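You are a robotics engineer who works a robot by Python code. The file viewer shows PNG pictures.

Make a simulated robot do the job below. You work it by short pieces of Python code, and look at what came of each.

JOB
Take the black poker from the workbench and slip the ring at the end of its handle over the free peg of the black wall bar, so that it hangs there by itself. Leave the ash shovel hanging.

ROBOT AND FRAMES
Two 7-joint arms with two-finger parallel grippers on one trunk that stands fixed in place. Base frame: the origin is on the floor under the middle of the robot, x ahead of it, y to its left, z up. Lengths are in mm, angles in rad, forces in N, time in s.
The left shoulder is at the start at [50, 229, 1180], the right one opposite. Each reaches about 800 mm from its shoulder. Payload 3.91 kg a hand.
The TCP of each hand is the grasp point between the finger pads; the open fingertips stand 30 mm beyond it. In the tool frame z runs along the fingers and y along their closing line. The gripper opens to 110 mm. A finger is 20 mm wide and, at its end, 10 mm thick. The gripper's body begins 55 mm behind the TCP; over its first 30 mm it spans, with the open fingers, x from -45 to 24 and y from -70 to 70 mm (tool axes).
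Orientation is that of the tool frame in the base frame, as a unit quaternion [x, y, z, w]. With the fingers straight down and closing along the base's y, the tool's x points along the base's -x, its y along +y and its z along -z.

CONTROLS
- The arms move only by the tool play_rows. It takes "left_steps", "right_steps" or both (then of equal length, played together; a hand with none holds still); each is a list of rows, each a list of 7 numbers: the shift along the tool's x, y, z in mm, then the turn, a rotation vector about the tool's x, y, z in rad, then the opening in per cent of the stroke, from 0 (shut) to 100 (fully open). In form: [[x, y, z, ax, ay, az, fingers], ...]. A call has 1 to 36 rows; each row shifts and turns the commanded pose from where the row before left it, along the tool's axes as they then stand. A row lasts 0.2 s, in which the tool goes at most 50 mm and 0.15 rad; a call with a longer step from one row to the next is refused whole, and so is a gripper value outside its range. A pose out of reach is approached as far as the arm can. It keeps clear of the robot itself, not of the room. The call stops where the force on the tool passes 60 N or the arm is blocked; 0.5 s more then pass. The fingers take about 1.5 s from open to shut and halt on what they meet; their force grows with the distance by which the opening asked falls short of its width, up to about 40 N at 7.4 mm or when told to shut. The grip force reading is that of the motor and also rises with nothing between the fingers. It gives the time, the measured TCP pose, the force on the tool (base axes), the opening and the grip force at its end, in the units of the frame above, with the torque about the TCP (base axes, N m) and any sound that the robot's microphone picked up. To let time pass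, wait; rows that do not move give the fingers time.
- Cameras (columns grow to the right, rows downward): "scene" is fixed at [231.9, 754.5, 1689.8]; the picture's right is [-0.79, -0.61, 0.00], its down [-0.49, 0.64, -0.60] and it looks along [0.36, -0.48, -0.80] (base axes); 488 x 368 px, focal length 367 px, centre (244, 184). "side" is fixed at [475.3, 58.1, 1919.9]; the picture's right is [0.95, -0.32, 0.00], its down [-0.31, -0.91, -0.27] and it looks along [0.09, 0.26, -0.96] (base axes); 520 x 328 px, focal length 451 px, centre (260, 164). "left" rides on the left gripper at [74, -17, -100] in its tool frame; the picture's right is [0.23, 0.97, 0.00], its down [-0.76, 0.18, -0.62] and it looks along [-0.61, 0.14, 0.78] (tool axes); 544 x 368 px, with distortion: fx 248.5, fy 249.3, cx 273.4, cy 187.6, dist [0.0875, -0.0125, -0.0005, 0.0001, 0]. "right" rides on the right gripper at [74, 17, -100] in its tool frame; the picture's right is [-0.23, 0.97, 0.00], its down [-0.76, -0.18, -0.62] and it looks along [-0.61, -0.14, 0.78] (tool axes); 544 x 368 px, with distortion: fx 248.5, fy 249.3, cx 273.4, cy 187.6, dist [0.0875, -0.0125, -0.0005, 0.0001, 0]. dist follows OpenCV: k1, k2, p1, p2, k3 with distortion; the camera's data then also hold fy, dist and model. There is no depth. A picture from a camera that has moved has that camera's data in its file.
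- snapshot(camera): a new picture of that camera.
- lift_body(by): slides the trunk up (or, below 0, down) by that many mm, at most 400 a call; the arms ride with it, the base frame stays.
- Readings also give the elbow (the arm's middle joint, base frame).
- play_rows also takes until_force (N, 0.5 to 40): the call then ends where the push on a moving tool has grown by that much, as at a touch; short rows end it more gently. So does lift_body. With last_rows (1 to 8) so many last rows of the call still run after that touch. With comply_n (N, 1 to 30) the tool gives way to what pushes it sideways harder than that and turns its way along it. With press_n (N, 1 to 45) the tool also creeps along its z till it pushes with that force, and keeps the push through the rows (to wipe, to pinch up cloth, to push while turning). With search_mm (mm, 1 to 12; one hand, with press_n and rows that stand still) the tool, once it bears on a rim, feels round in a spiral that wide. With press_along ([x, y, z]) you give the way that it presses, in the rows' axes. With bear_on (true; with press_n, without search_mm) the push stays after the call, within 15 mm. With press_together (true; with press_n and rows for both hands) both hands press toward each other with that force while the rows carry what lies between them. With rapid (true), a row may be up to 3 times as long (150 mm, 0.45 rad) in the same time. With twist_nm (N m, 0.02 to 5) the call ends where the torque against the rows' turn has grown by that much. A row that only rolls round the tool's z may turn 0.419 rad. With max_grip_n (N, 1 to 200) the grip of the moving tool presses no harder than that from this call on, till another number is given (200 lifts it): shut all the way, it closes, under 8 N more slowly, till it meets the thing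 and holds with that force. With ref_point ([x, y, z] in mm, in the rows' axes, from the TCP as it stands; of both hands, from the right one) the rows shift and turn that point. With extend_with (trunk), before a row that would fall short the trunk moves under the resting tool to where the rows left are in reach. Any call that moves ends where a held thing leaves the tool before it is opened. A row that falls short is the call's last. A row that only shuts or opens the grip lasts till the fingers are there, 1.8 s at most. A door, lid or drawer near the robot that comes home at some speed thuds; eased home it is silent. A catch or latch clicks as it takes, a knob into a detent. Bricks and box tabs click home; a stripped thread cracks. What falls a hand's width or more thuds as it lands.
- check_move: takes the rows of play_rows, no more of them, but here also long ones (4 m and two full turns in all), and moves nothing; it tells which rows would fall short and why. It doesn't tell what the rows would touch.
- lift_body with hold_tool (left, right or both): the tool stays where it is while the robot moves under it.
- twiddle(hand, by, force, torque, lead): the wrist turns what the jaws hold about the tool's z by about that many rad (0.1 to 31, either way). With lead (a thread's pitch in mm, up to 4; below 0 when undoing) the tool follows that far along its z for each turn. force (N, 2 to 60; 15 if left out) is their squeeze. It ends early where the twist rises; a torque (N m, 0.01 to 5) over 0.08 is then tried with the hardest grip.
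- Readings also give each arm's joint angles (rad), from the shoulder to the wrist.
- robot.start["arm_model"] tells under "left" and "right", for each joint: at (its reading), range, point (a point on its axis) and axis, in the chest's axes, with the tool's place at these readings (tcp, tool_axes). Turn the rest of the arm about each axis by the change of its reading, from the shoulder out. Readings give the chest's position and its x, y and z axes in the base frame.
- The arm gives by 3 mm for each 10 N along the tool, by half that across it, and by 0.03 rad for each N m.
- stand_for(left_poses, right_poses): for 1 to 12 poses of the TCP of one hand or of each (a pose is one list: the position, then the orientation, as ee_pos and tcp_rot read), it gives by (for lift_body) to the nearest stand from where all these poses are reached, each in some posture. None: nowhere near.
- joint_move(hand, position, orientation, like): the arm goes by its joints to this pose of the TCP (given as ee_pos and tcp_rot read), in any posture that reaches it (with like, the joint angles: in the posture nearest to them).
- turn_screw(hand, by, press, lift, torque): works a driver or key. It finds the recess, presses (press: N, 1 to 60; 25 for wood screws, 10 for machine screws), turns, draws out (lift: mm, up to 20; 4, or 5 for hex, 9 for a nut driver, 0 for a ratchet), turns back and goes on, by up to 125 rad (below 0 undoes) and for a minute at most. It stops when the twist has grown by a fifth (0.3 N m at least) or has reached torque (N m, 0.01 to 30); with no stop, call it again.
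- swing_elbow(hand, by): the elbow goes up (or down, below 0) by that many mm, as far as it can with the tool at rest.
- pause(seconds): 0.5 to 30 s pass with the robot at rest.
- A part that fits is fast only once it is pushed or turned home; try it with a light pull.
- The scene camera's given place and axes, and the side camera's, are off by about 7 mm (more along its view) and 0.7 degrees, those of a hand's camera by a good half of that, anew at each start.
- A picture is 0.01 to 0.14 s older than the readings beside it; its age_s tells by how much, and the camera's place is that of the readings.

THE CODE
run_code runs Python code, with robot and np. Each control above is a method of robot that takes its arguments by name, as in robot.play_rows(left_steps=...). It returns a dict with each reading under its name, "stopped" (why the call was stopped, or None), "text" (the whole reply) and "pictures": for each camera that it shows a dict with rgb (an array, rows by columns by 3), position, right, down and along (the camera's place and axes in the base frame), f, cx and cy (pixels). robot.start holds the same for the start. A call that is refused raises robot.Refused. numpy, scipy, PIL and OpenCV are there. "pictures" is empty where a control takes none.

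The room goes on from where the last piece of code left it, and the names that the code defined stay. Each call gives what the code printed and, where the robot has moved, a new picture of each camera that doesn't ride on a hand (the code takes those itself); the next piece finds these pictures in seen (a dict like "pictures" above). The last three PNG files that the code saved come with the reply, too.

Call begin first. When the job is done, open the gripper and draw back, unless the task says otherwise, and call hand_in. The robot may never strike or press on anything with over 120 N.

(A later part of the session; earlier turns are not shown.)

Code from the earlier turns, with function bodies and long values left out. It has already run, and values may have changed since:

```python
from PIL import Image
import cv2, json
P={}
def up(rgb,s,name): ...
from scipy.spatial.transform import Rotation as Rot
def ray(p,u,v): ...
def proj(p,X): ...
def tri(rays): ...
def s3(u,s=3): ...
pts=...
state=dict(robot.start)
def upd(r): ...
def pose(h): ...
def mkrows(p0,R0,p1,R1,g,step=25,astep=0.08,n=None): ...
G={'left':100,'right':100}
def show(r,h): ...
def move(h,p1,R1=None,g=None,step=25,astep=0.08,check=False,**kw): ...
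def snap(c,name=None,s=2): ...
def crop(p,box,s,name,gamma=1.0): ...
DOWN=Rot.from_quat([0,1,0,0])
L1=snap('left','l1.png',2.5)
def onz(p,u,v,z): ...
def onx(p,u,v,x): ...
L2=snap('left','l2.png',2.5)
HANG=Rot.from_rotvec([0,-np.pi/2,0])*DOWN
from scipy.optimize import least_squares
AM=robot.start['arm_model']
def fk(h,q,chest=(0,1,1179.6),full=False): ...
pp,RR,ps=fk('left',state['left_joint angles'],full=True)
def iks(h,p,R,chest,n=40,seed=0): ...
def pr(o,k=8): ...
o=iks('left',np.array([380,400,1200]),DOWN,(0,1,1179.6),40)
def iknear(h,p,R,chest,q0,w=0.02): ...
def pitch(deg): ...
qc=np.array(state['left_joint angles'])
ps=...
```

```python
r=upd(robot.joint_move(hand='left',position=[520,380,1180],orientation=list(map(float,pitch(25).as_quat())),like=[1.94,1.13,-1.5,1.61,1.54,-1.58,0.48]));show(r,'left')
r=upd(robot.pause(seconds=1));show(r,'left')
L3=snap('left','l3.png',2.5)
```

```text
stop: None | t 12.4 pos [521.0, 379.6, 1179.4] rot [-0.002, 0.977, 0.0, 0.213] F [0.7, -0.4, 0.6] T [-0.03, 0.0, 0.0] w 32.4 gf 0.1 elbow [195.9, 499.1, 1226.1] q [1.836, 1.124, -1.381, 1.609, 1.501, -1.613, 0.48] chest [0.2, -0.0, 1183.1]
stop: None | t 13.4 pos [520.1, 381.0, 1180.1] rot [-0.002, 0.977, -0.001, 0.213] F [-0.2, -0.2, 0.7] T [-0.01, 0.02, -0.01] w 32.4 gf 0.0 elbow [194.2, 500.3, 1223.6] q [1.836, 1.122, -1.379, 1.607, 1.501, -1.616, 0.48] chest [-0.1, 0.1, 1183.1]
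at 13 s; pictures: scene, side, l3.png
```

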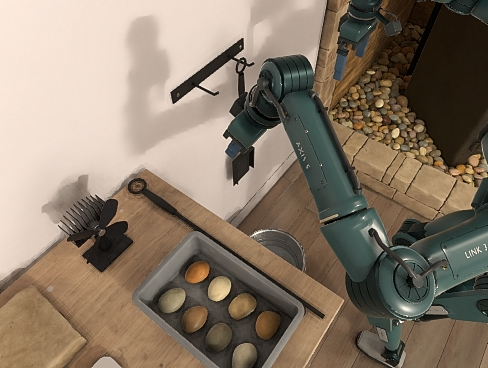

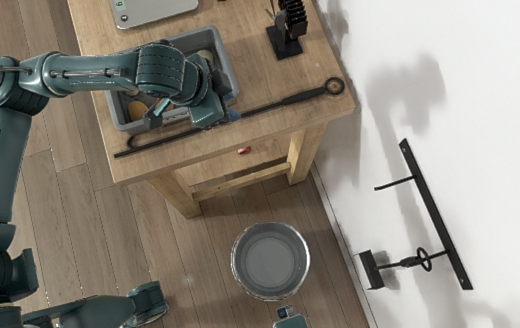

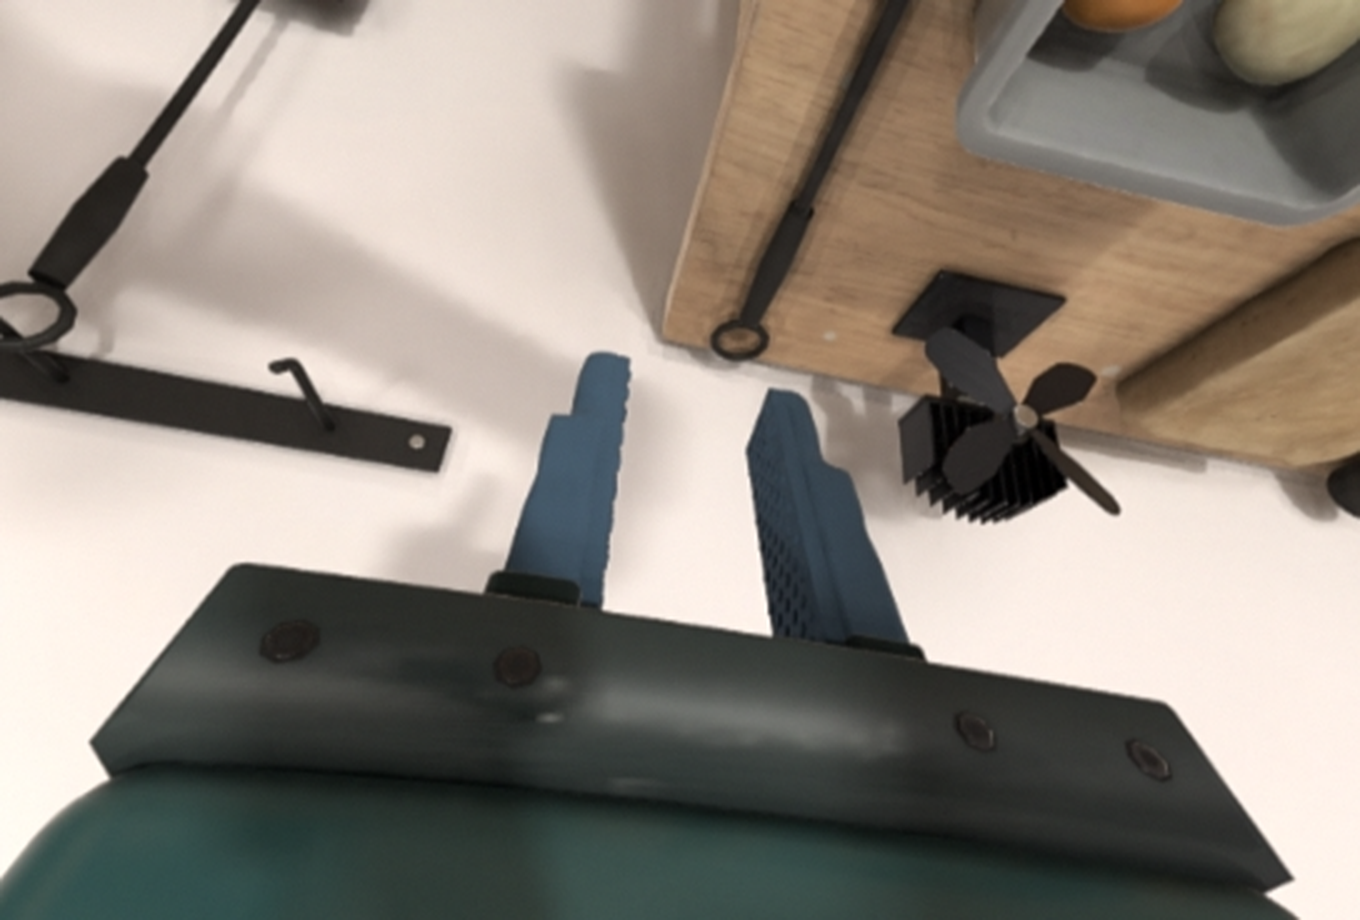

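```python
r=move('left',[640,290,1090],pitch(35),g=100)
r=upd(robot.pause(seconds=1));show(r,'left')
L4=snap('left','l4.png',2.5)
r=move('left',[640,170,1100],pitch(35),g=100)
r=upd(robot.pause(seconds=1));show(r,'left')
L5=snap('left','l5.png',2.5)
```

```text
stop: None | t 15.5 pos [641.2, 288.5, 1090.3] rot [0.0, 0.953, 0.003, 0.303] F [0.6, 0.0, -0.2] T [0.02, -0.05, 0.02] w 109.3 gf 0.2 elbow [275.9, 443.3, 1201.3] q [1.646, 0.815, -1.484, 1.417, 1.237, -1.216, 0.646] chest [-0.4, -0.4, 1180.8]
stop: None | t 16.5 pos [641.1, 288.9, 1090.3] rot [0.0, 0.953, 0.002, 0.304] F [0.5, -0.3, 1.3] T [-0.01, 0.0, 0.01] w 109.3 gf 0.2 elbow [275.9, 443.3, 1201.3] q [1.646, 0.817, -1.482, 1.417, 1.237, -1.216, 0.644] chest [-0.3, -0.4, 1180.8]
stop: None | t 17.9 pos [636.9, 170.3, 1100.6] rot [0.002, 0.954, -0.001, 0.3] F [-0.4, -0.2, 0.1] T [-0.01, -0.01, 0.0] w 109.3 gf 0.1 elbow [318.2, 380.1, 1217.2] q [1.71, 0.579, -1.536, 1.424, 1.208, -1.295, 0.883] chest [-0.3, -0.6, 1177.1]
stop: None | t 18.9 pos [636.9, 170.7, 1100.4] rot [0.003, 0.954, -0.001, 0.3] F [0.6, 0.3, 0.9] T [0.01, 0.01, -0.02] w 109.3 gf 0.1 elbow [316.6, 384.9, 1214.5] q [1.71, 0.581, -1.536, 1.424, 1.21, -1.293, 0.881] chest [-0.3, -0.7, 1177.1]
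at 19 s; pictures: scene, side, l4.png, l5.png
```

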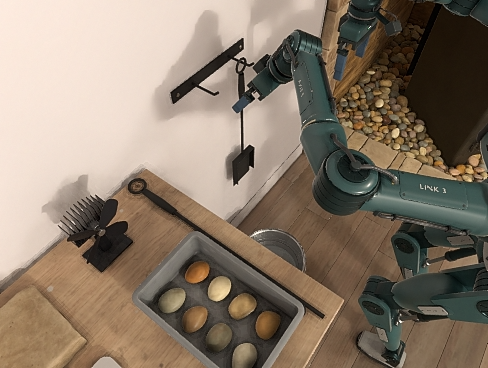

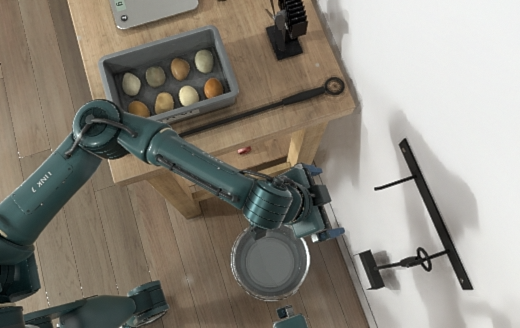

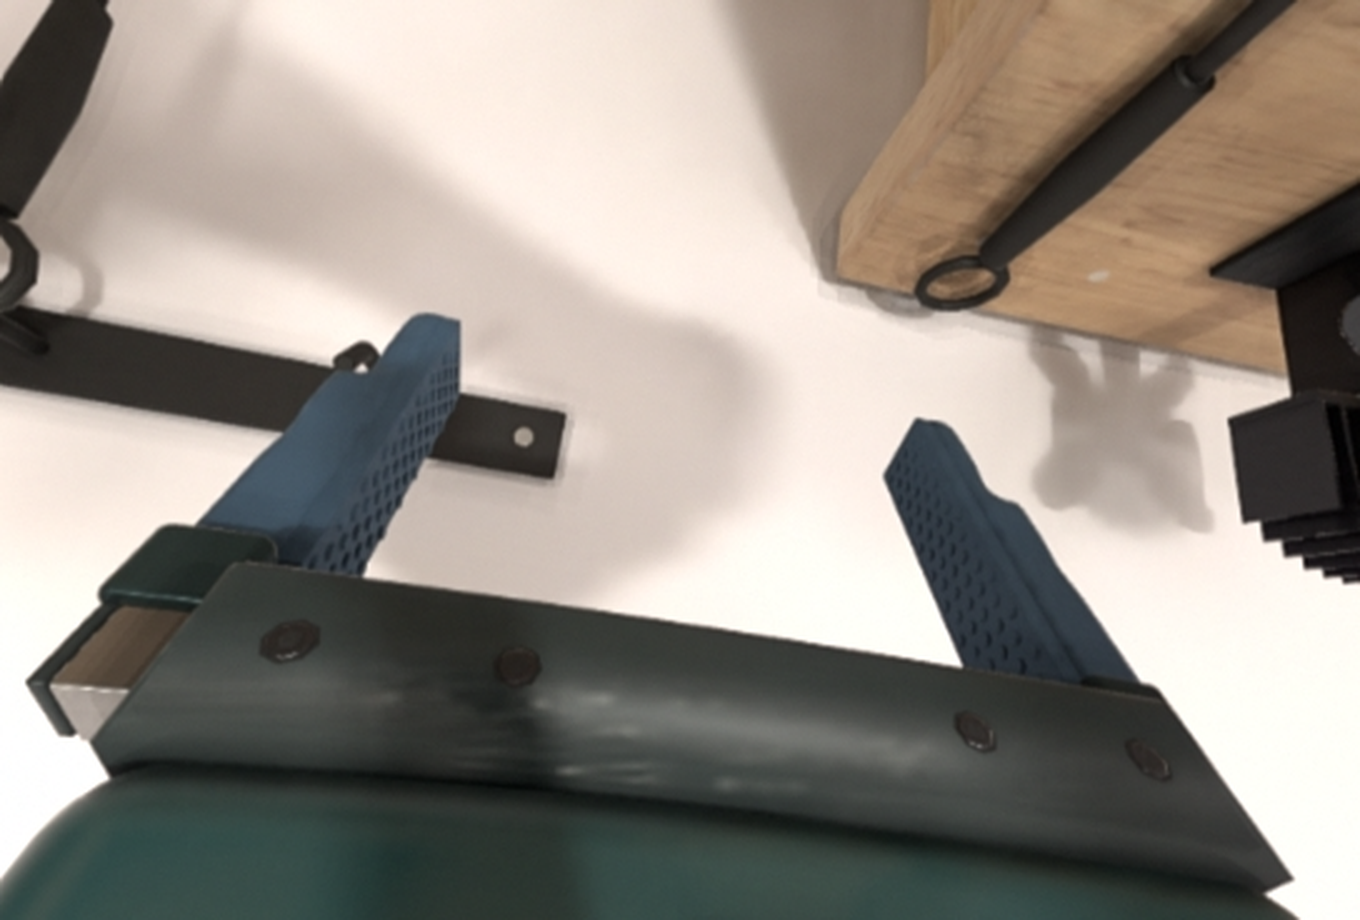

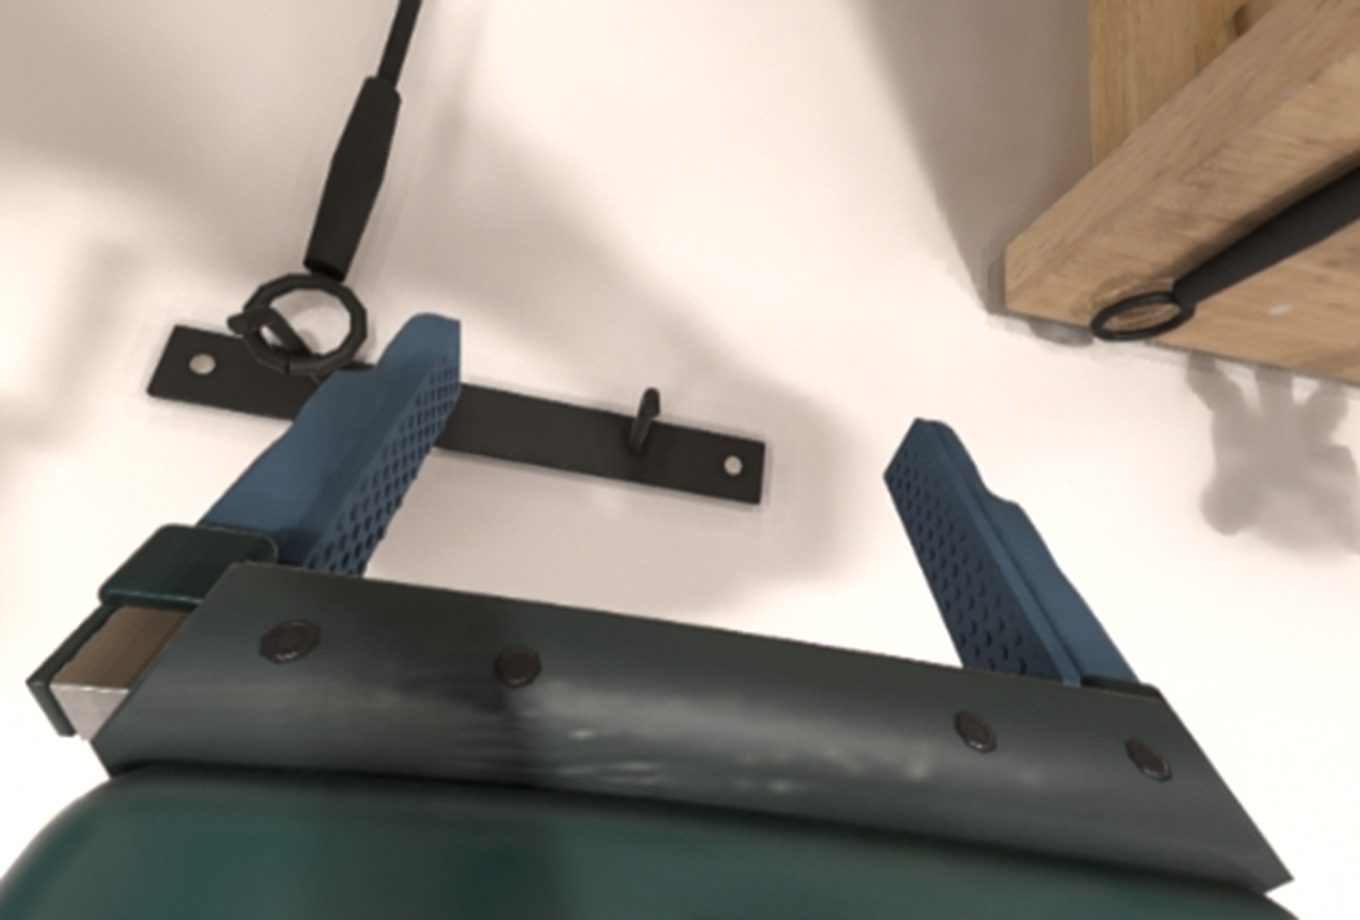

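```python
def tile(items,name,half=20,s=10,gamma=0.6,cols=3):
    T=[]
    for p,(u,v) in items:
        u,v=int(round(u)),int(round(v))
        a=np.pad(np.asarray(p['rgb']),((half,half),(half,half),(0,0)),mode='edge')[v:v+2*half,u:u+2*half].astype(float)
        a=(255*(a/255)**gamma).astype(np.uint8)
        a=cv2.resize(a,None,fx=s,fy=s,interpolation=cv2.INTER_CUBIC)
        cv2.putText(a,f'{u-half},{v-half}',(2,14),0,0.5,(255,0,0),1)
        a[:,-1]=0;a[-1]=0
        T.append(a)
    while len(T)%cols:T.append(np.zeros_like(T[0]))
    Image.fromarray(np.vstack([np.hstack(T[i:i+cols]) for i in range(0,len(T),cols)])).save(name)
tile([(P['scene'],(206,89)),(P['side'],(393,183)),(L3,(121,158)),(L4,(143,145)),(L5,(258,168)),(L5,(115,128))],'t.png',half=25,s=10)
```

```text
at 19 s; pictures: t.png
```

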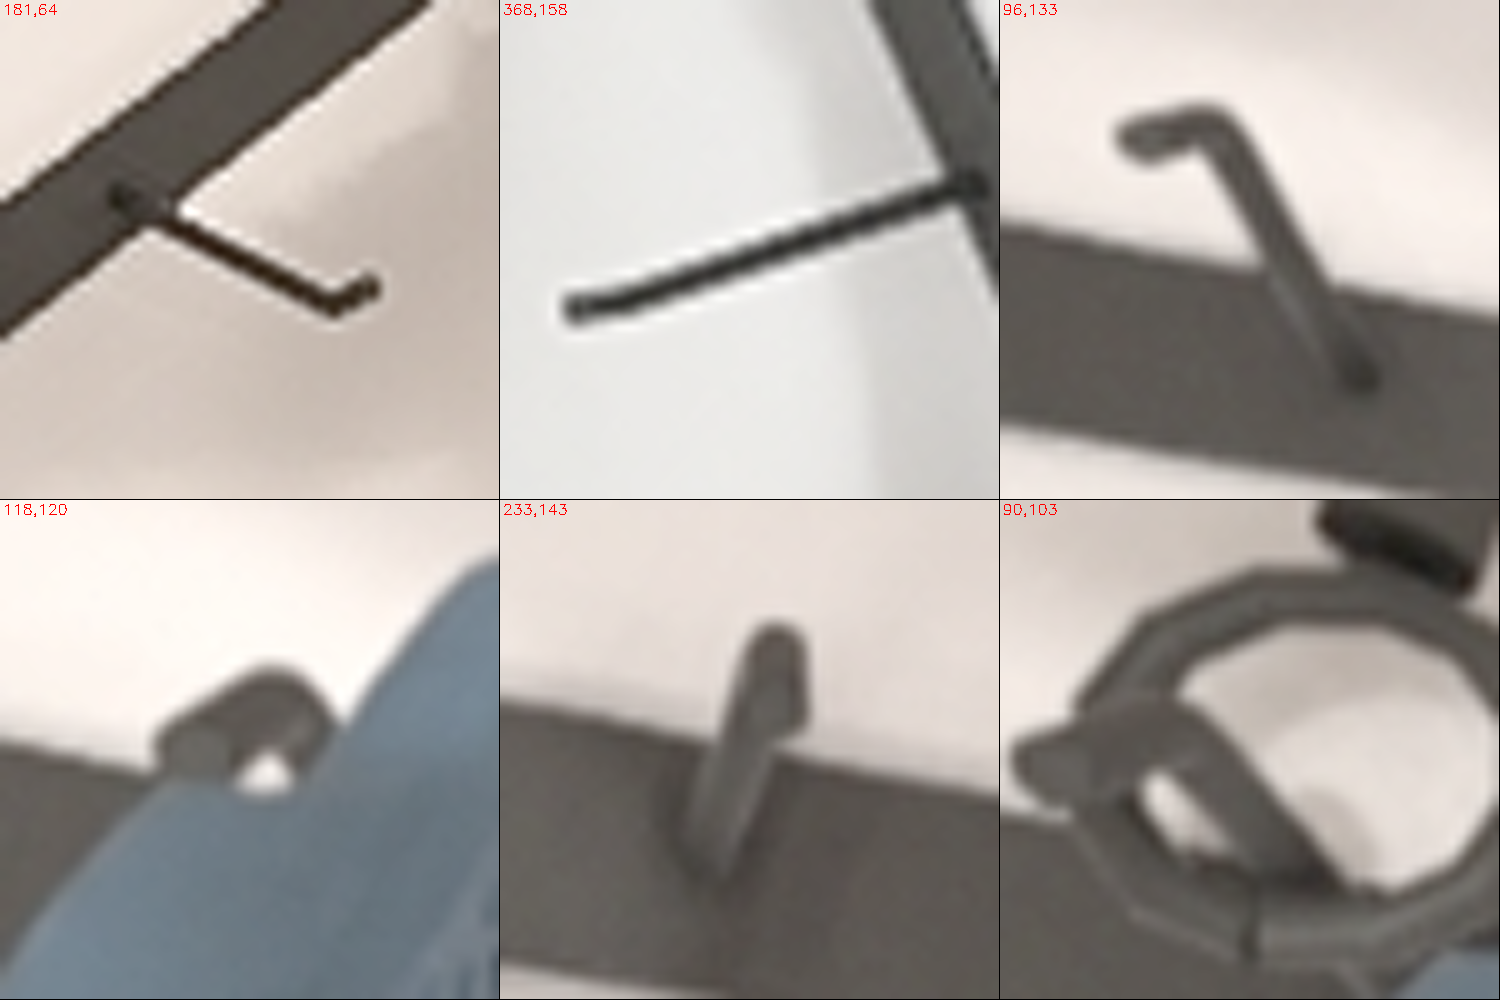

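```python
views={'scene':(P['scene'],'scene'),'side':(P['side'],'side'),'L1':(L1,'left'),'L2':(L2,'left'),'L3':(L3,'left'),'L4':(L4,'left'),'L5':(L5,'left'),'L0':(P['left'],'left'),'R0':(P['right'],'right')}
obs=[]
def ob(v,k,u,w,s,o=(0,0)): obs.append((v,k,np.array([o[0]+s3(u,s),o[1]+s3(w,s)])))
for k in ['ring','tip','hj','c1','c2','screw1','screw2','peg2root']:
    a,b=pts[k];ob('scene',k,*a,3);ob('side',k,*b,3)
ob('scene','dot',364,632,3);ob('side','dot',951,195,3)
for v,d in {'L2':{'hj':(632,473)},'L3':{'ring':(740,340),'hj':(801,210),'dot':(829,336),'screw1':(417,441),'peg2root':(62,378)},
 'L4':{'ring':(962,282),'hj':(1193,74),'dot':(1098,275),'screw1':(524,436),'c1':(838,276)},
 'L5':{'ring':(1143,315),'dot':(1280,309),'screw1':(733,465),'screw2':(202,363),'c1':(1006,304)},
 'L1':{'ring':(607,562),'hj':(645,405),'dot':(713,552)}}.items():
    for k,x in d.items(): ob(v,k,*x,2.5)
ob('scene','root',120,197,10,(181,64));ob('scene','elb',333,305,10,(181,64));ob('scene','ptip',372,287,10,(181,64))
ob('side','root',475,183,10,(368,158));ob('side','elb',125,303,10,(368,158));ob('side','ptip',75,309,10,(368,158))
ob('L3','root',360,378,10,(96,133));ob('L3','elb',212,125,10,(96,133));ob('L3','ptip',138,140,10,(96,133))
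ob('L4','elb',272,197,10,(118,120));ob('L4','ptip',190,252,10,(118,120))
ob('L5','root',210,355,10,(233,143));ob('L5','elb',276,152,10,(233,143));ob('L5','ptip',277,212,10,(233,143))
cams=['scene','side','left','right']
def corr(p,c):
    M=np.array([p['right'],p['down'],p['along']]).T
    M2=M@Rot.from_rotvec(c[3:]).as_matrix()
    q=dict(p);q['position']=p['position']+M@c[:3];q['right'],q['down'],q['along']=M2.T
    return q
def bundle():
    global CC,X
    names=sorted({o[1] for o in obs})
    X0=[tri([ray(views[v][0],*u) for v,k,u in obs if k==n])[0] for n in names]
    def f(x):
        C=x[:24].reshape(4,6);Xs=x[24:].reshape(-1,3);res=[]
        cv={v:corr(p,C[cams.index(c)]) for v,(p,c) in views.items()}
        for v,k,u in obs: res+=list((proj(cv[v],Xs[names.index(k)])-u)/(1.5 if v=='L1' else 0.6))
        for i in range(4):
            sc=1 if i<2 else 0.55
            res+=list(C[i,:3]/(5*sc))+list(C[i,3:]/(0.008*sc))
        return np.array(res)
    s=least_squares(f,np.r_[np.zeros(24),np.ravel(X0)],loss='soft_l1',x_scale='jac')
    CC=dict(zip(cams,s.x[:24].reshape(4,6)));X=dict(zip(names,s.x[24:].reshape(-1,3)))
    for c in cams:print(c,CC[c][:3],np.degrees(CC[c][3:]))
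    for n in names:print(n,X[n])
    rr=f(s.x)[:2*len(obs)].reshape(-1,2);print('rms',np.sqrt((rr**2).mean()),[(o[0],o[1],r_) for o,r_ in zip(obs,rr) if np.abs(r_).max()>1.7])
bundle()
```

```text
scene [-2.7  4.3 14. ] [-0.3  0.   0.2]
side [ 1.3 -0.8  0.4] [-0.1  0.2 -0.6]
left [-0.2  0.5 -2.5] [ 0.9  0.6 -0.1]
right [ 0.  0. -0.] [ 0. -0. -0.]
c1 [845.7 404.7 878. ]
c2 [230.6 402.  874. ]
dot [795.  540.5 880.6]
elb [ 778.8  173.7 1021.4]
hj [676.  466.7 891.8]
peg2root [ 857.6   13.9 1019. ]
ptip [ 764.   173.8 1035.1]
ring [811.3 467.4 892. ]
root [ 856.9  174.9 1020.9]
screw1 [ 856.8  234.2 1019.7]
screw2 [ 859.2  -46.5 1020.4]
tip [248.1 462.4 884.2]
rms 0.7458587789732126 [('scene', 'hj', array([-2.4, -0.2])), ('side', 'peg2root', array([ 0.2, -2.1])), ('L2', 'hj', array([-2.1,  0.2])), ('L3', 'peg2root', array([-0.4, -1.7])), ('L4', 'ptip', array([0., 2.])), ('L5', 'elb', array([-0.2, -2. ])), ('L5', 'ptip', array([-0.2, -1.9]))]
at 19 s; pictures: none, as the robot has not moved
```

```python
p0,R0=pose('left')
for c in (np.zeros(6),CC['left']):
    print([ (proj(corr(L5,c),p0+R0.apply([x,y,30]))+0.5)*2.5-0.5 for x,y in((10,-54.65),(-10,-54.65),(10,54.65),(-10,54.65))])
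print('seen (459,320),(460,393),(919,419),(885,472)')
r=move('left',[585,440,1060],DOWN,g=30)
r=upd(robot.pause(seconds=0.6))
p0,R0=pose('left')
rows=mkrows(p0,R0,[600,465,1000],DOWN,30)+mkrows(np.array([600,465,1000]),DOWN,[600,465,905],DOWN,30)
print(robot.check_move(left_steps=rows)['text'])
r=move('left',[600,465,1010],DOWN,g=30)
r=upd(robot.pause(seconds=0.6));show(r,'left')
L6=snap('left','l6.png',2.5)
```

```text
[array([442. , 284.5]), array([443.6, 366.3]), array([915.3, 387.1]), array([879.4, 452.6])]
[array([441.7, 295.1]), array([442. , 375.1]), array([904.5, 397.4]), array([869.9, 461.4])]
seen (459,320),(460,393),(919,419),(885,472)
stop: None | t 21.7 pos [583.7, 436.8, 1059.8] rot [0.0, 1.0, 0.0, 0.0] F [0.3, 0.1, -0.1] T [0.01, -0.01, 0.02] w 33.2 gf 0.0 elbow [290.0, 427.6, 1208.4] q [1.674, 0.761, -1.517, 0.798, 1.538, -1.712, 0.038] chest [-0.3, -0.5, 1183.6]
every row is in reach
stop: None | t 23.3 pos [601.8, 466.6, 1009.6] rot [0.001, 1.0, -0.001, -0.001] F [-0.8, 0.8, 0.6] T [0.0, 0.01, 0.0] w 33.2 gf 0.1 elbow [310.7, 400.4, 1185.7] q [1.585, 0.644, -1.508, 0.483, 1.513, -1.616, -0.161] chest [-0.2, -0.7, 1183.6]
stop: None | t 23.9 pos [601.8, 466.9, 1009.5] rot [0.0, 1.0, 0.0, -0.001] F [0.2, 0.4, 0.0] T [0.0, 0.0, 0.03] w 33.2 gf 0.0 elbow [307.7, 401.5, 1186.9] q [1.585, 0.646, -1.508, 0.489, 1.513, -1.614, -0.157] chest [-0.1, -0.6, 1183.6]
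at 24 s; pictures: scene, side, l6.png
```

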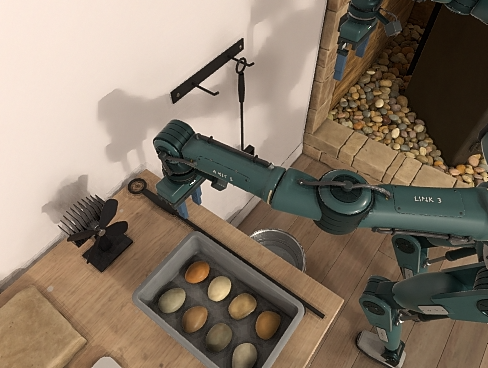

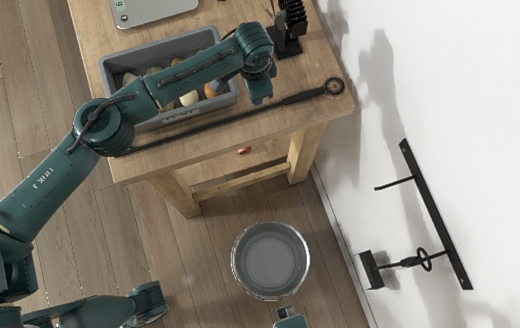

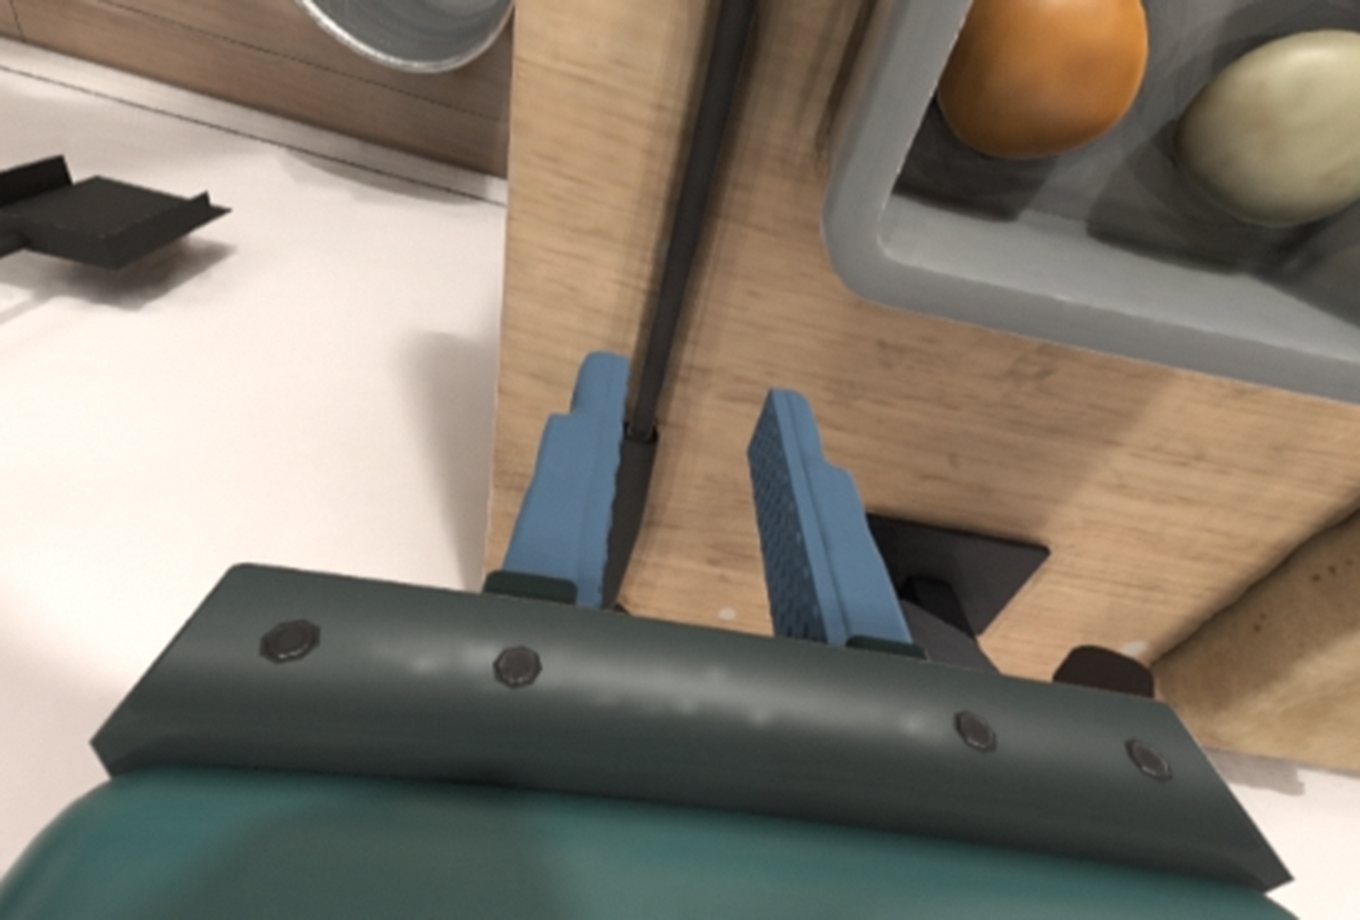

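```python
c=corr(L6,CC['left']);s=2.5
print('shaft',onz(c,s3(738,s),s3(10,s),889),onz(c,s3(680,s),s3(260,s),890),onz(c,s3(641,s),s3(432,s),891))
c2=corr(L2,CC['left']);c3=corr(L3,CC['left'])
for z in (945,955,965):
    print(z,'tray',onz(c,s3(821,s),s3(220,s),z),onz(c,s3(900,s),s3(310,s),z),'L3',onz(c3,s3(955,s),s3(125,s),z),onz(c3,s3(1000,s),s3(163,s),z))
r=move('left',[602,466,945],DOWN,g=30,step=10,until_force=4)
r=upd(robot.pause(seconds=0.6));show(r,'left')
L7=snap('left','l7.png',2.5)
```

```text
shaft [532.1 467.7 889. ] [602.5 467.7 890. ] [677.3 468.3 891. ]
945 tray [565.8 496.1 945. ] [583.4 526.7 945. ] L3 [574.2 500.8 945. ] [585.5 532.6 945. ]
955 tray [563.5 493.3 955. ] [580.1 522.1 955. ] L3 [568.6 496.1 955. ] [579.6 526.8 955. ]
965 tray [561.2 490.5 965. ] [576.7 517.5 965. ] L3 [563.1 491.4 965. ] [573.7 521.1 965. ]
stop: None | t 26.9 pos [603.5, 465.0, 945.1] rot [0.0, 1.0, 0.0, -0.001] F [0.7, 0.0, 0.0] T [0.0, 0.0, -0.02] w 33.2 gf 0.1 elbow [310.9, 392.5, 1155.5] q [1.461, 0.625, -1.475, 0.454, 1.504, -1.506, -0.171] chest [-0.1, -0.7, 1183.6]
stop: None | t 27.6 pos [603.1, 465.4, 945.2] rot [0.0, 1.0, 0.0, -0.001] F [0.2, 0.0, 0.1] T [0.03, -0.02, -0.01] w 33.2 gf 0.1 elbow [311.7, 394.0, 1154.5] q [1.461, 0.627, -1.475, 0.456, 1.504, -1.506, -0.171] chest [-0.1, -0.6, 1183.6]
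at 28 s; pictures: scene, side, l7.png
```

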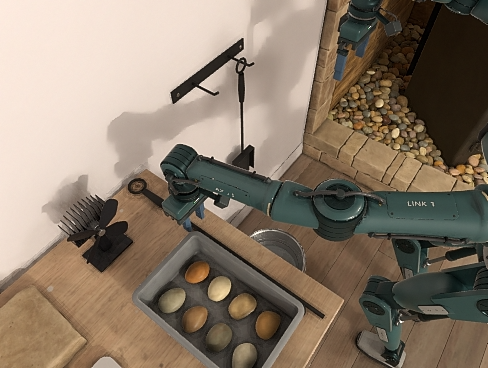

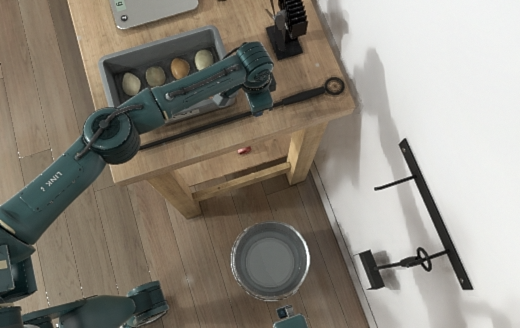

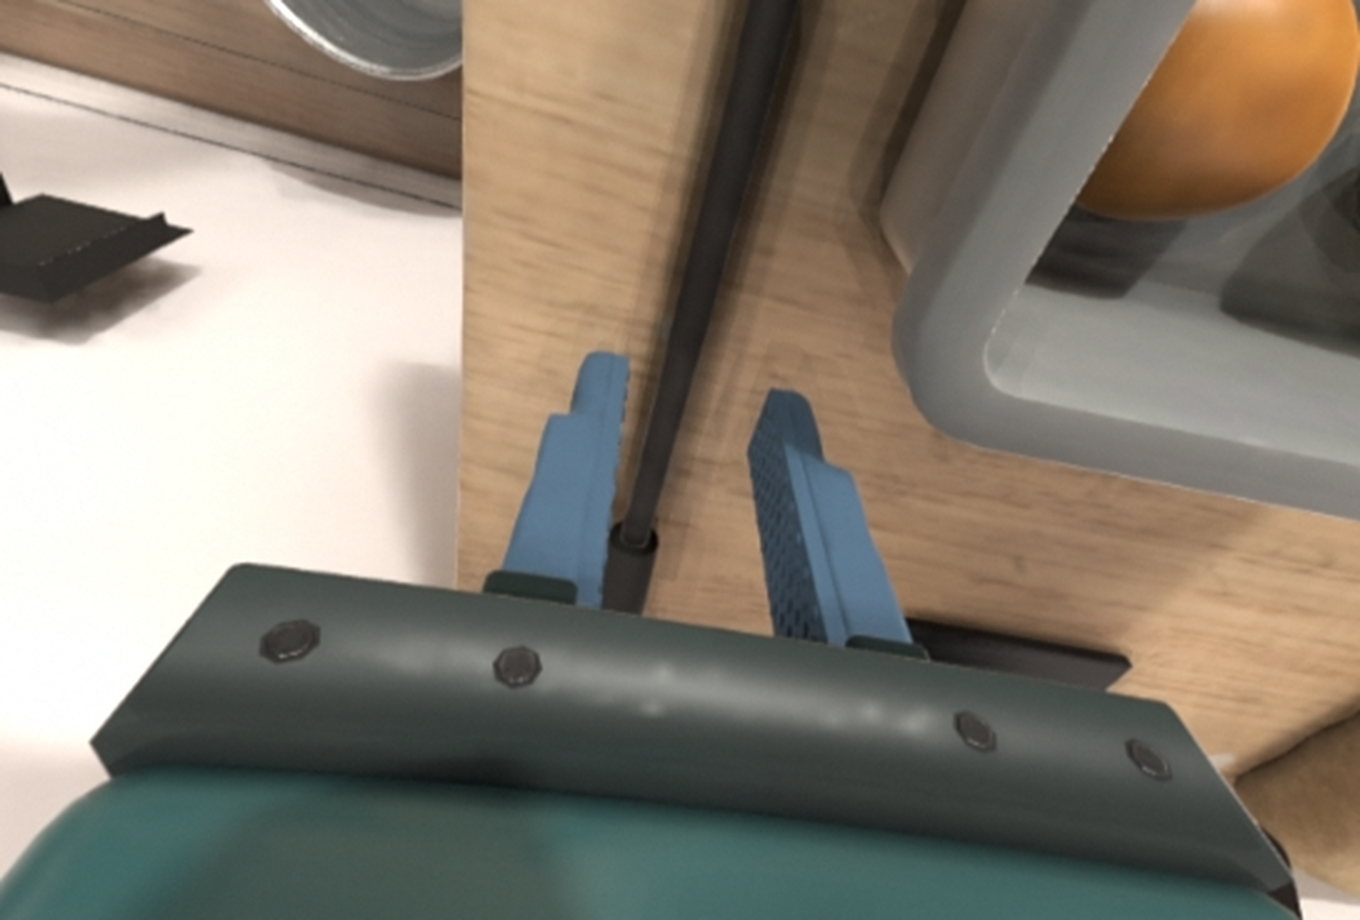

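```python
c=corr(L7,CC['left']);s=2.5
print('shaft',onz(c,s3(773,s),s3(10,s),889),onz(c,s3(703,s),s3(280,s),890),onz(c,s3(634,s),s3(538,s),891))
r=move('left',[603,466.5,902],DOWN,g=30,step=3,until_force=3)
r=upd(robot.pause(seconds=0.6));show(r,'left')
L8=snap('left','l8.png',2.5)
```

```text
shaft [530.  468.3 889. ] [584.9 468.4 890. ] [677.9 468.1 891. ]
stop: stopped in row 14 (left hand): the force on the tool changed by as much as was asked; the commanded pose now lies on the row's line, as far along as the tool got | t 30.9 pos [602.7, 467.7, 910.1] rot [0.0, 1.0, 0.0, -0.001] F [-0.7, 0.5, 0.3] T [0.0, 0.05, 0.02] w 33.2 gf 0.2 elbow [315.4, 383.7, 1141.7] q [1.398, 0.585, -1.452, 0.37, 1.497, -1.447, -0.218] chest [-0.2, -0.7, 1183.6]
stop: None | t 31.5 pos [602.8, 467.8, 910.0] rot [0.0, 1.0, 0.0, -0.001] F [-0.5, 0.0, -0.3] T [0.01, -0.02, -0.03] w 33.2 gf 0.1 elbow [315.4, 383.7, 1141.7] q [1.398, 0.585, -1.452, 0.37, 1.497, -1.447, -0.218] chest [-0.1, -0.6, 1183.6]
at 32 s; pictures: scene, side, l8.png
```

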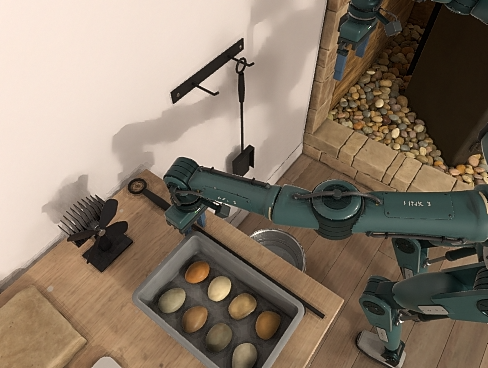

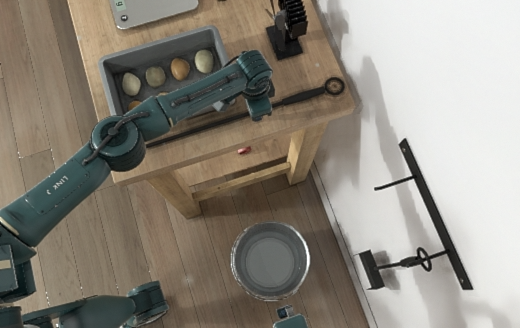

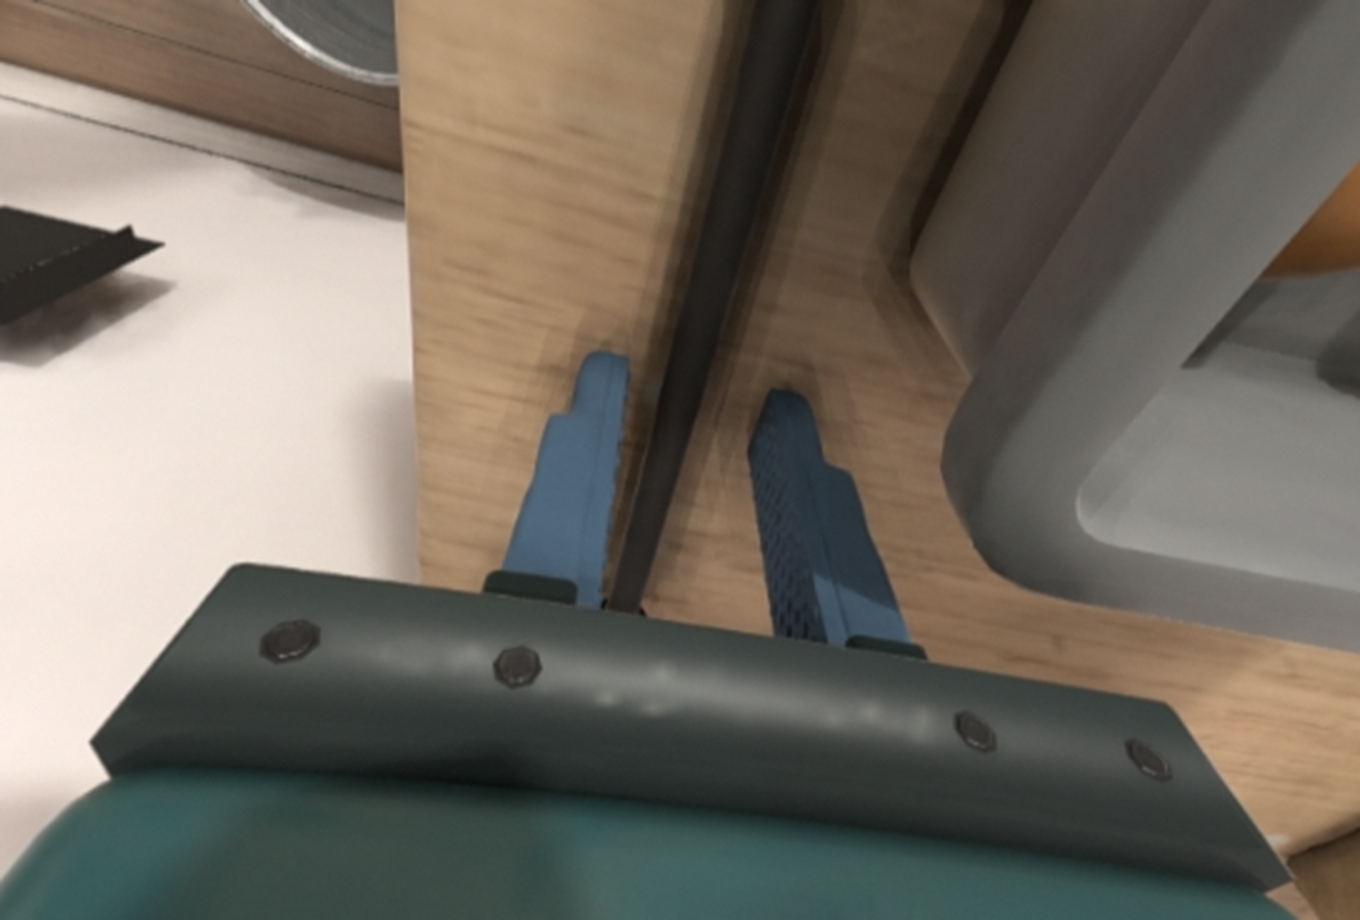

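```python
r=upd(robot.play_rows(left_steps=[[0,0,-1,0,0,0,30]]))
r=upd(robot.play_rows(left_steps=[[0,0,0,0,0,0,0],[0,0,0,0,0,0,0],[0,0,0,0,0,0,0]]));G['left']=0;show(r,'left')
pG,RG=pose('left')
L9=snap('left')
r=upd(robot.play_rows(left_steps=[[0,0,-3,0,0,0,0]]*7));show(r,'left')
r=upd(robot.pause(seconds=1.5));show(r,'left')
L10=snap('left')
up(np.vstack([L9['rgb'],L10['rgb']]),2,'l.png')
```

```text
stop: None | t 33.3 pos [601.7, 468.3, 910.1] rot [-0.001, 1.0, -0.005, 0.002] F [1.3, -1.4, 0.1] T [-0.02, -0.06, 0.09] w 9.5 gf 40.1 elbow [316.2, 384.1, 1140.6] q [1.4, 0.579, -1.447, 0.354, 1.501, -1.445, -0.227] chest [-0.1, -0.8, 1183.6]
stop: None | t 35.2 pos [602.7, 468.4, 931.4] rot [-0.002, 1.0, -0.005, 0.001] F [-1.0, 0.0, -5.1] T [-0.02, 0.01, 0.09] w 9.5 gf 39.9 elbow [310.5, 391.4, 1148.5] q [1.431, 0.614, -1.442, 0.422, 1.487, -1.485, -0.19] chest [0.1, -0.8, 1184.1]
stop: None | t 36.7 pos [602.8, 468.1, 931.4] rot [-0.001, 1.0, -0.005, 0.001] F [-0.8, 0.0, -4.3] T [-0.01, 0.06, 0.07] w 9.5 gf 40.0 elbow [310.5, 391.4, 1148.5] q [1.431, 0.613, -1.442, 0.422, 1.487, -1.485, -0.192] chest [0.1, -0.8, 1184.1]
at 37 s; pictures: scene, side, l.png
```

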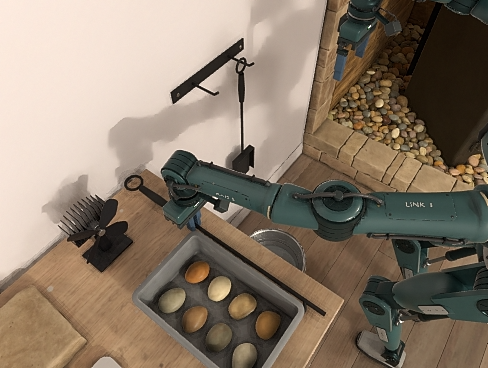

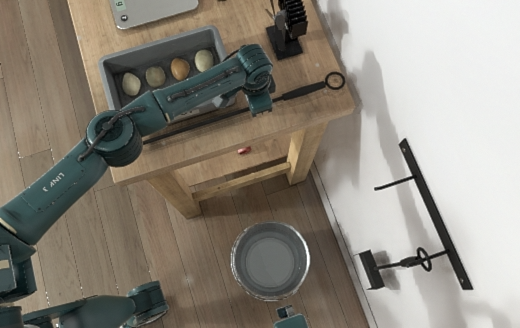

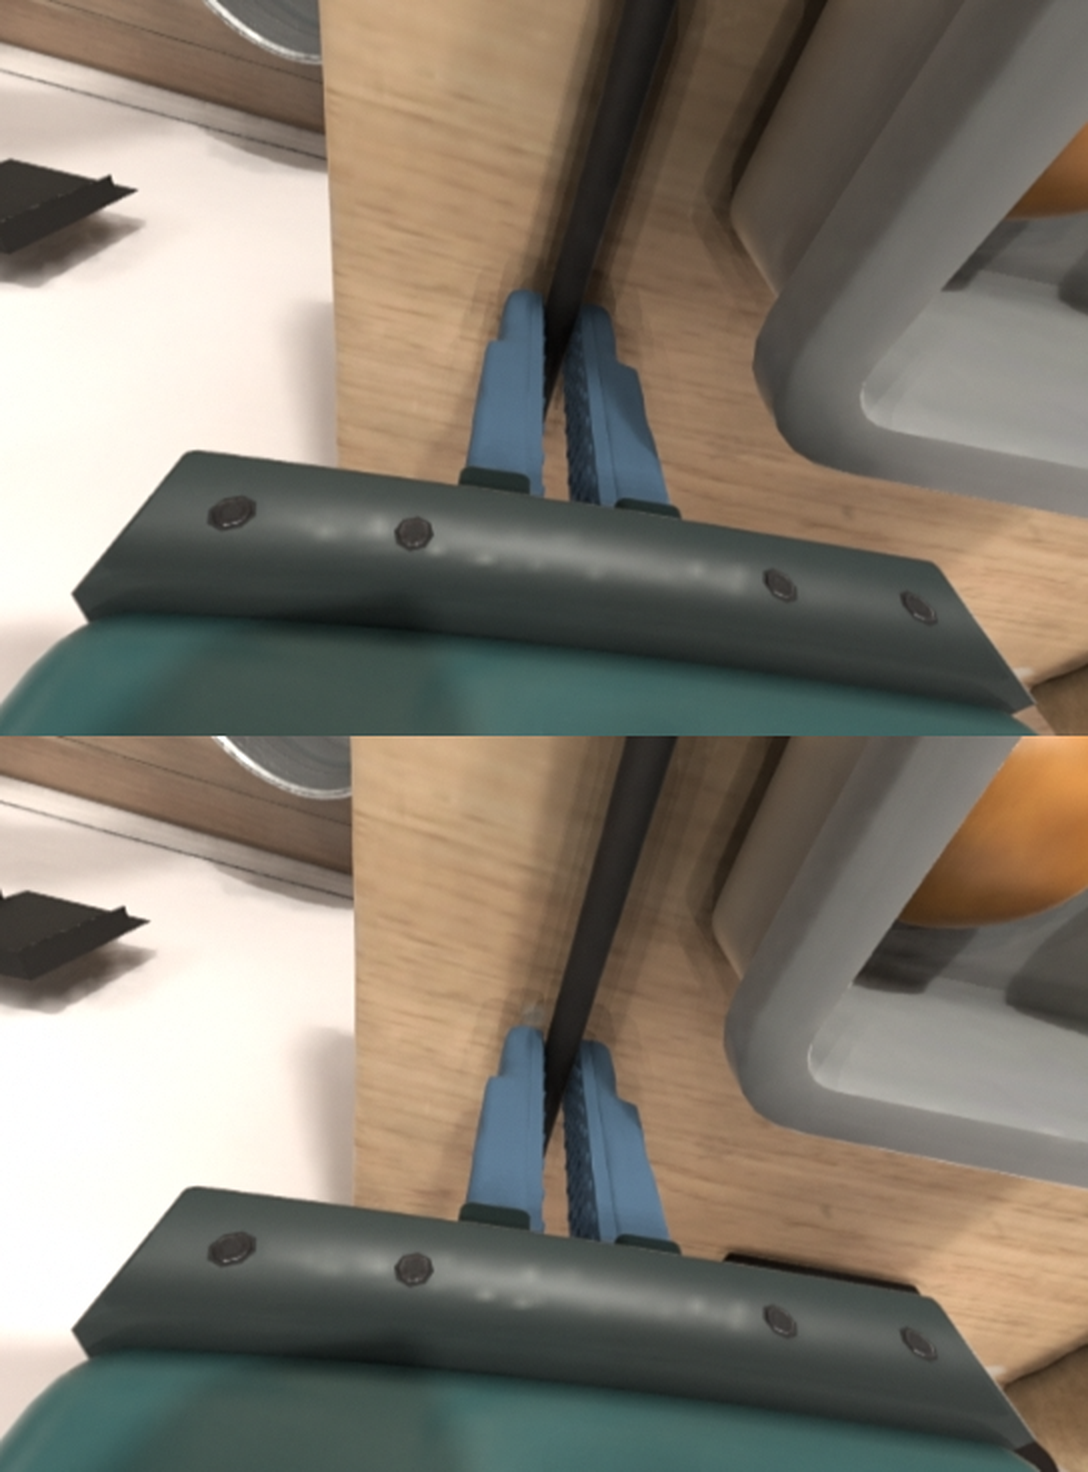

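```python
S1=seen['scene'];D1=seen['side']
tile([(P['scene'],(310,308)),(S1,(310,308)),(S1,(140,187)),(P['side'],(132,140)),(D1,(132,140)),(D1,(330,84))],'t.png',half=25,s=10)
```

```text
at 37 s; pictures: t.png
```

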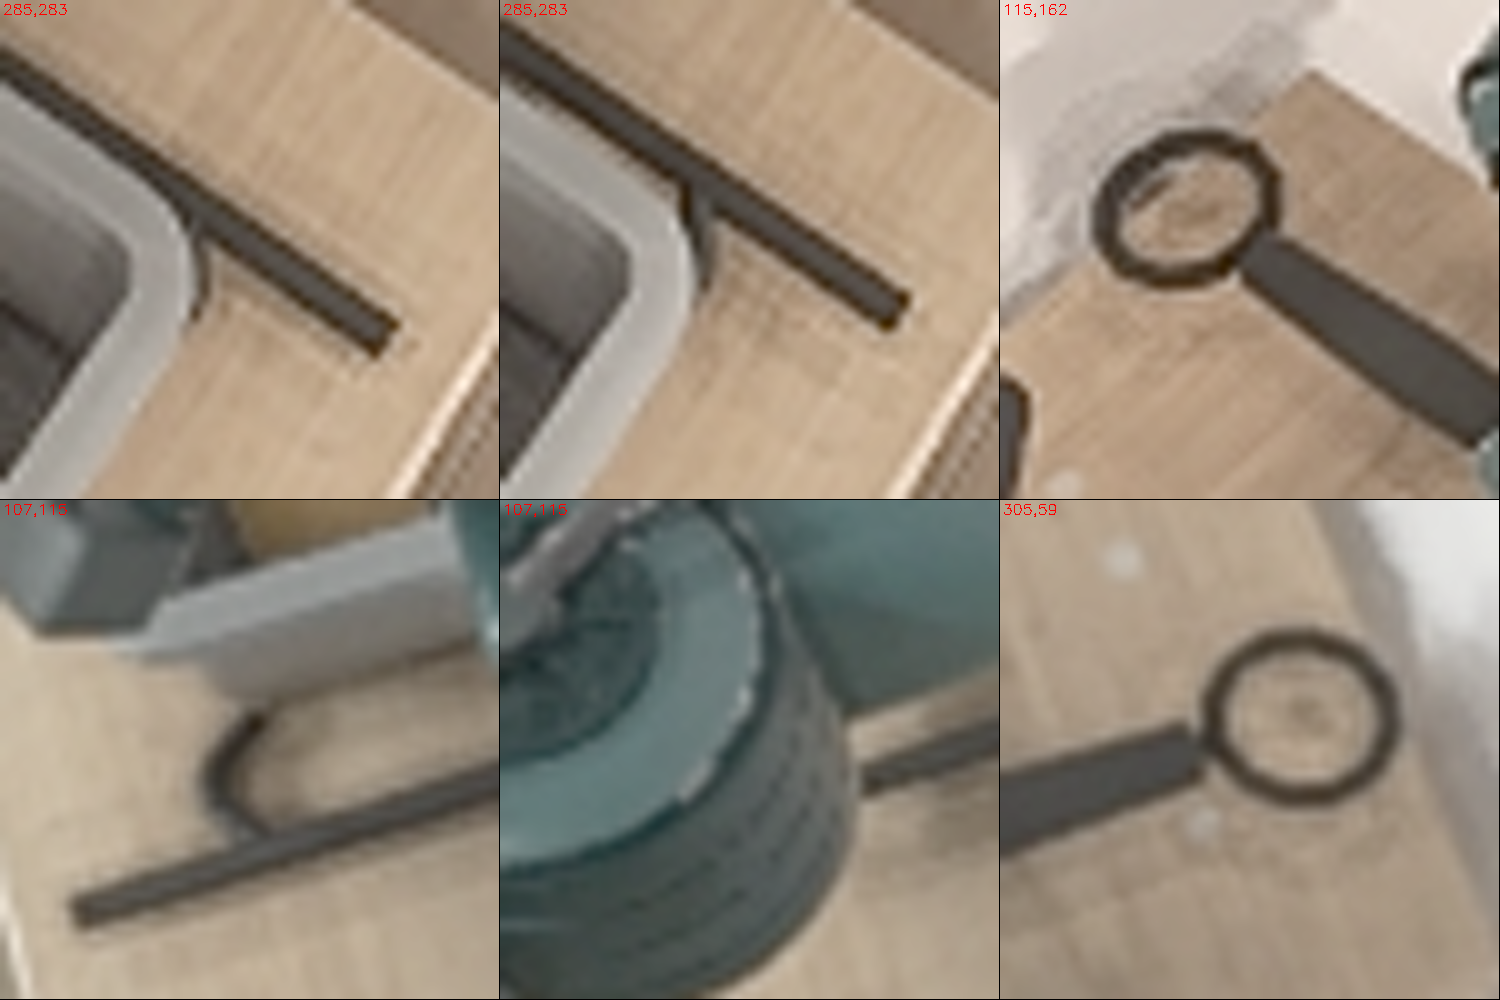

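```python
p0,R0=pose('left')
r=move('left',p0+[-5,-60,5],DOWN,step=6)
r=upd(robot.pause(seconds=1.5));show(r,'left')
r=move('left',p0+[-40,-130,60],DOWN,step=10)
r=upd(robot.pause(seconds=1.5));show(r,'left')
L11=snap('left','l.png',2)
```

```text
stop: None | t 39.2 pos [597.1, 406.5, 935.5] rot [-0.001, 1.0, 0.003, 0.0] F [0.2, -0.5, -5.1] T [-0.01, 0.04, 0.0] w 9.5 gf 40.1 elbow [295.0, 413.5, 1146.2] q [1.412, 0.7, -1.431, 0.798, 1.452, -1.51, 0.094] chest [0.1, -0.8, 1184.1]
stop: None | t 40.7 pos [597.0, 406.6, 935.5] rot [-0.001, 1.0, 0.003, 0.001] F [0.3, -0.3, -4.9] T [-0.03, 0.03, 0.04] w 9.5 gf 40.1 elbow [295.0, 413.5, 1146.2] q [1.41, 0.7, -1.431, 0.798, 1.452, -1.51, 0.094] chest [0.1, -0.8, 1184.1]
stop: None | t 43.1 pos [563.8, 338.1, 991.4] rot [-0.002, 1.0, 0.004, 0.0] F [-0.4, 0.0, -5.0] T [-0.02, 0.09, -0.03] w 9.5 gf 40.3 elbow [282.0, 438.1, 1166.9] q [1.463, 0.796, -1.398, 1.21, 1.459, -1.634, 0.407] chest [1.4, 0.1, 1187.8]
stop: None | t 44.6 pos [564.1, 338.2, 991.2] rot [-0.001, 1.0, 0.002, 0.001] F [-0.4, 0.0, -5.4] T [-0.02, 0.06, -0.01] w 9.5 gf 40.4 elbow [280.0, 435.0, 1164.0] q [1.463, 0.794, -1.398, 1.208, 1.459, -1.634, 0.405] chest [1.5, 0.1, 1187.8]
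at 45 s; pictures: scene, side, l.png
```

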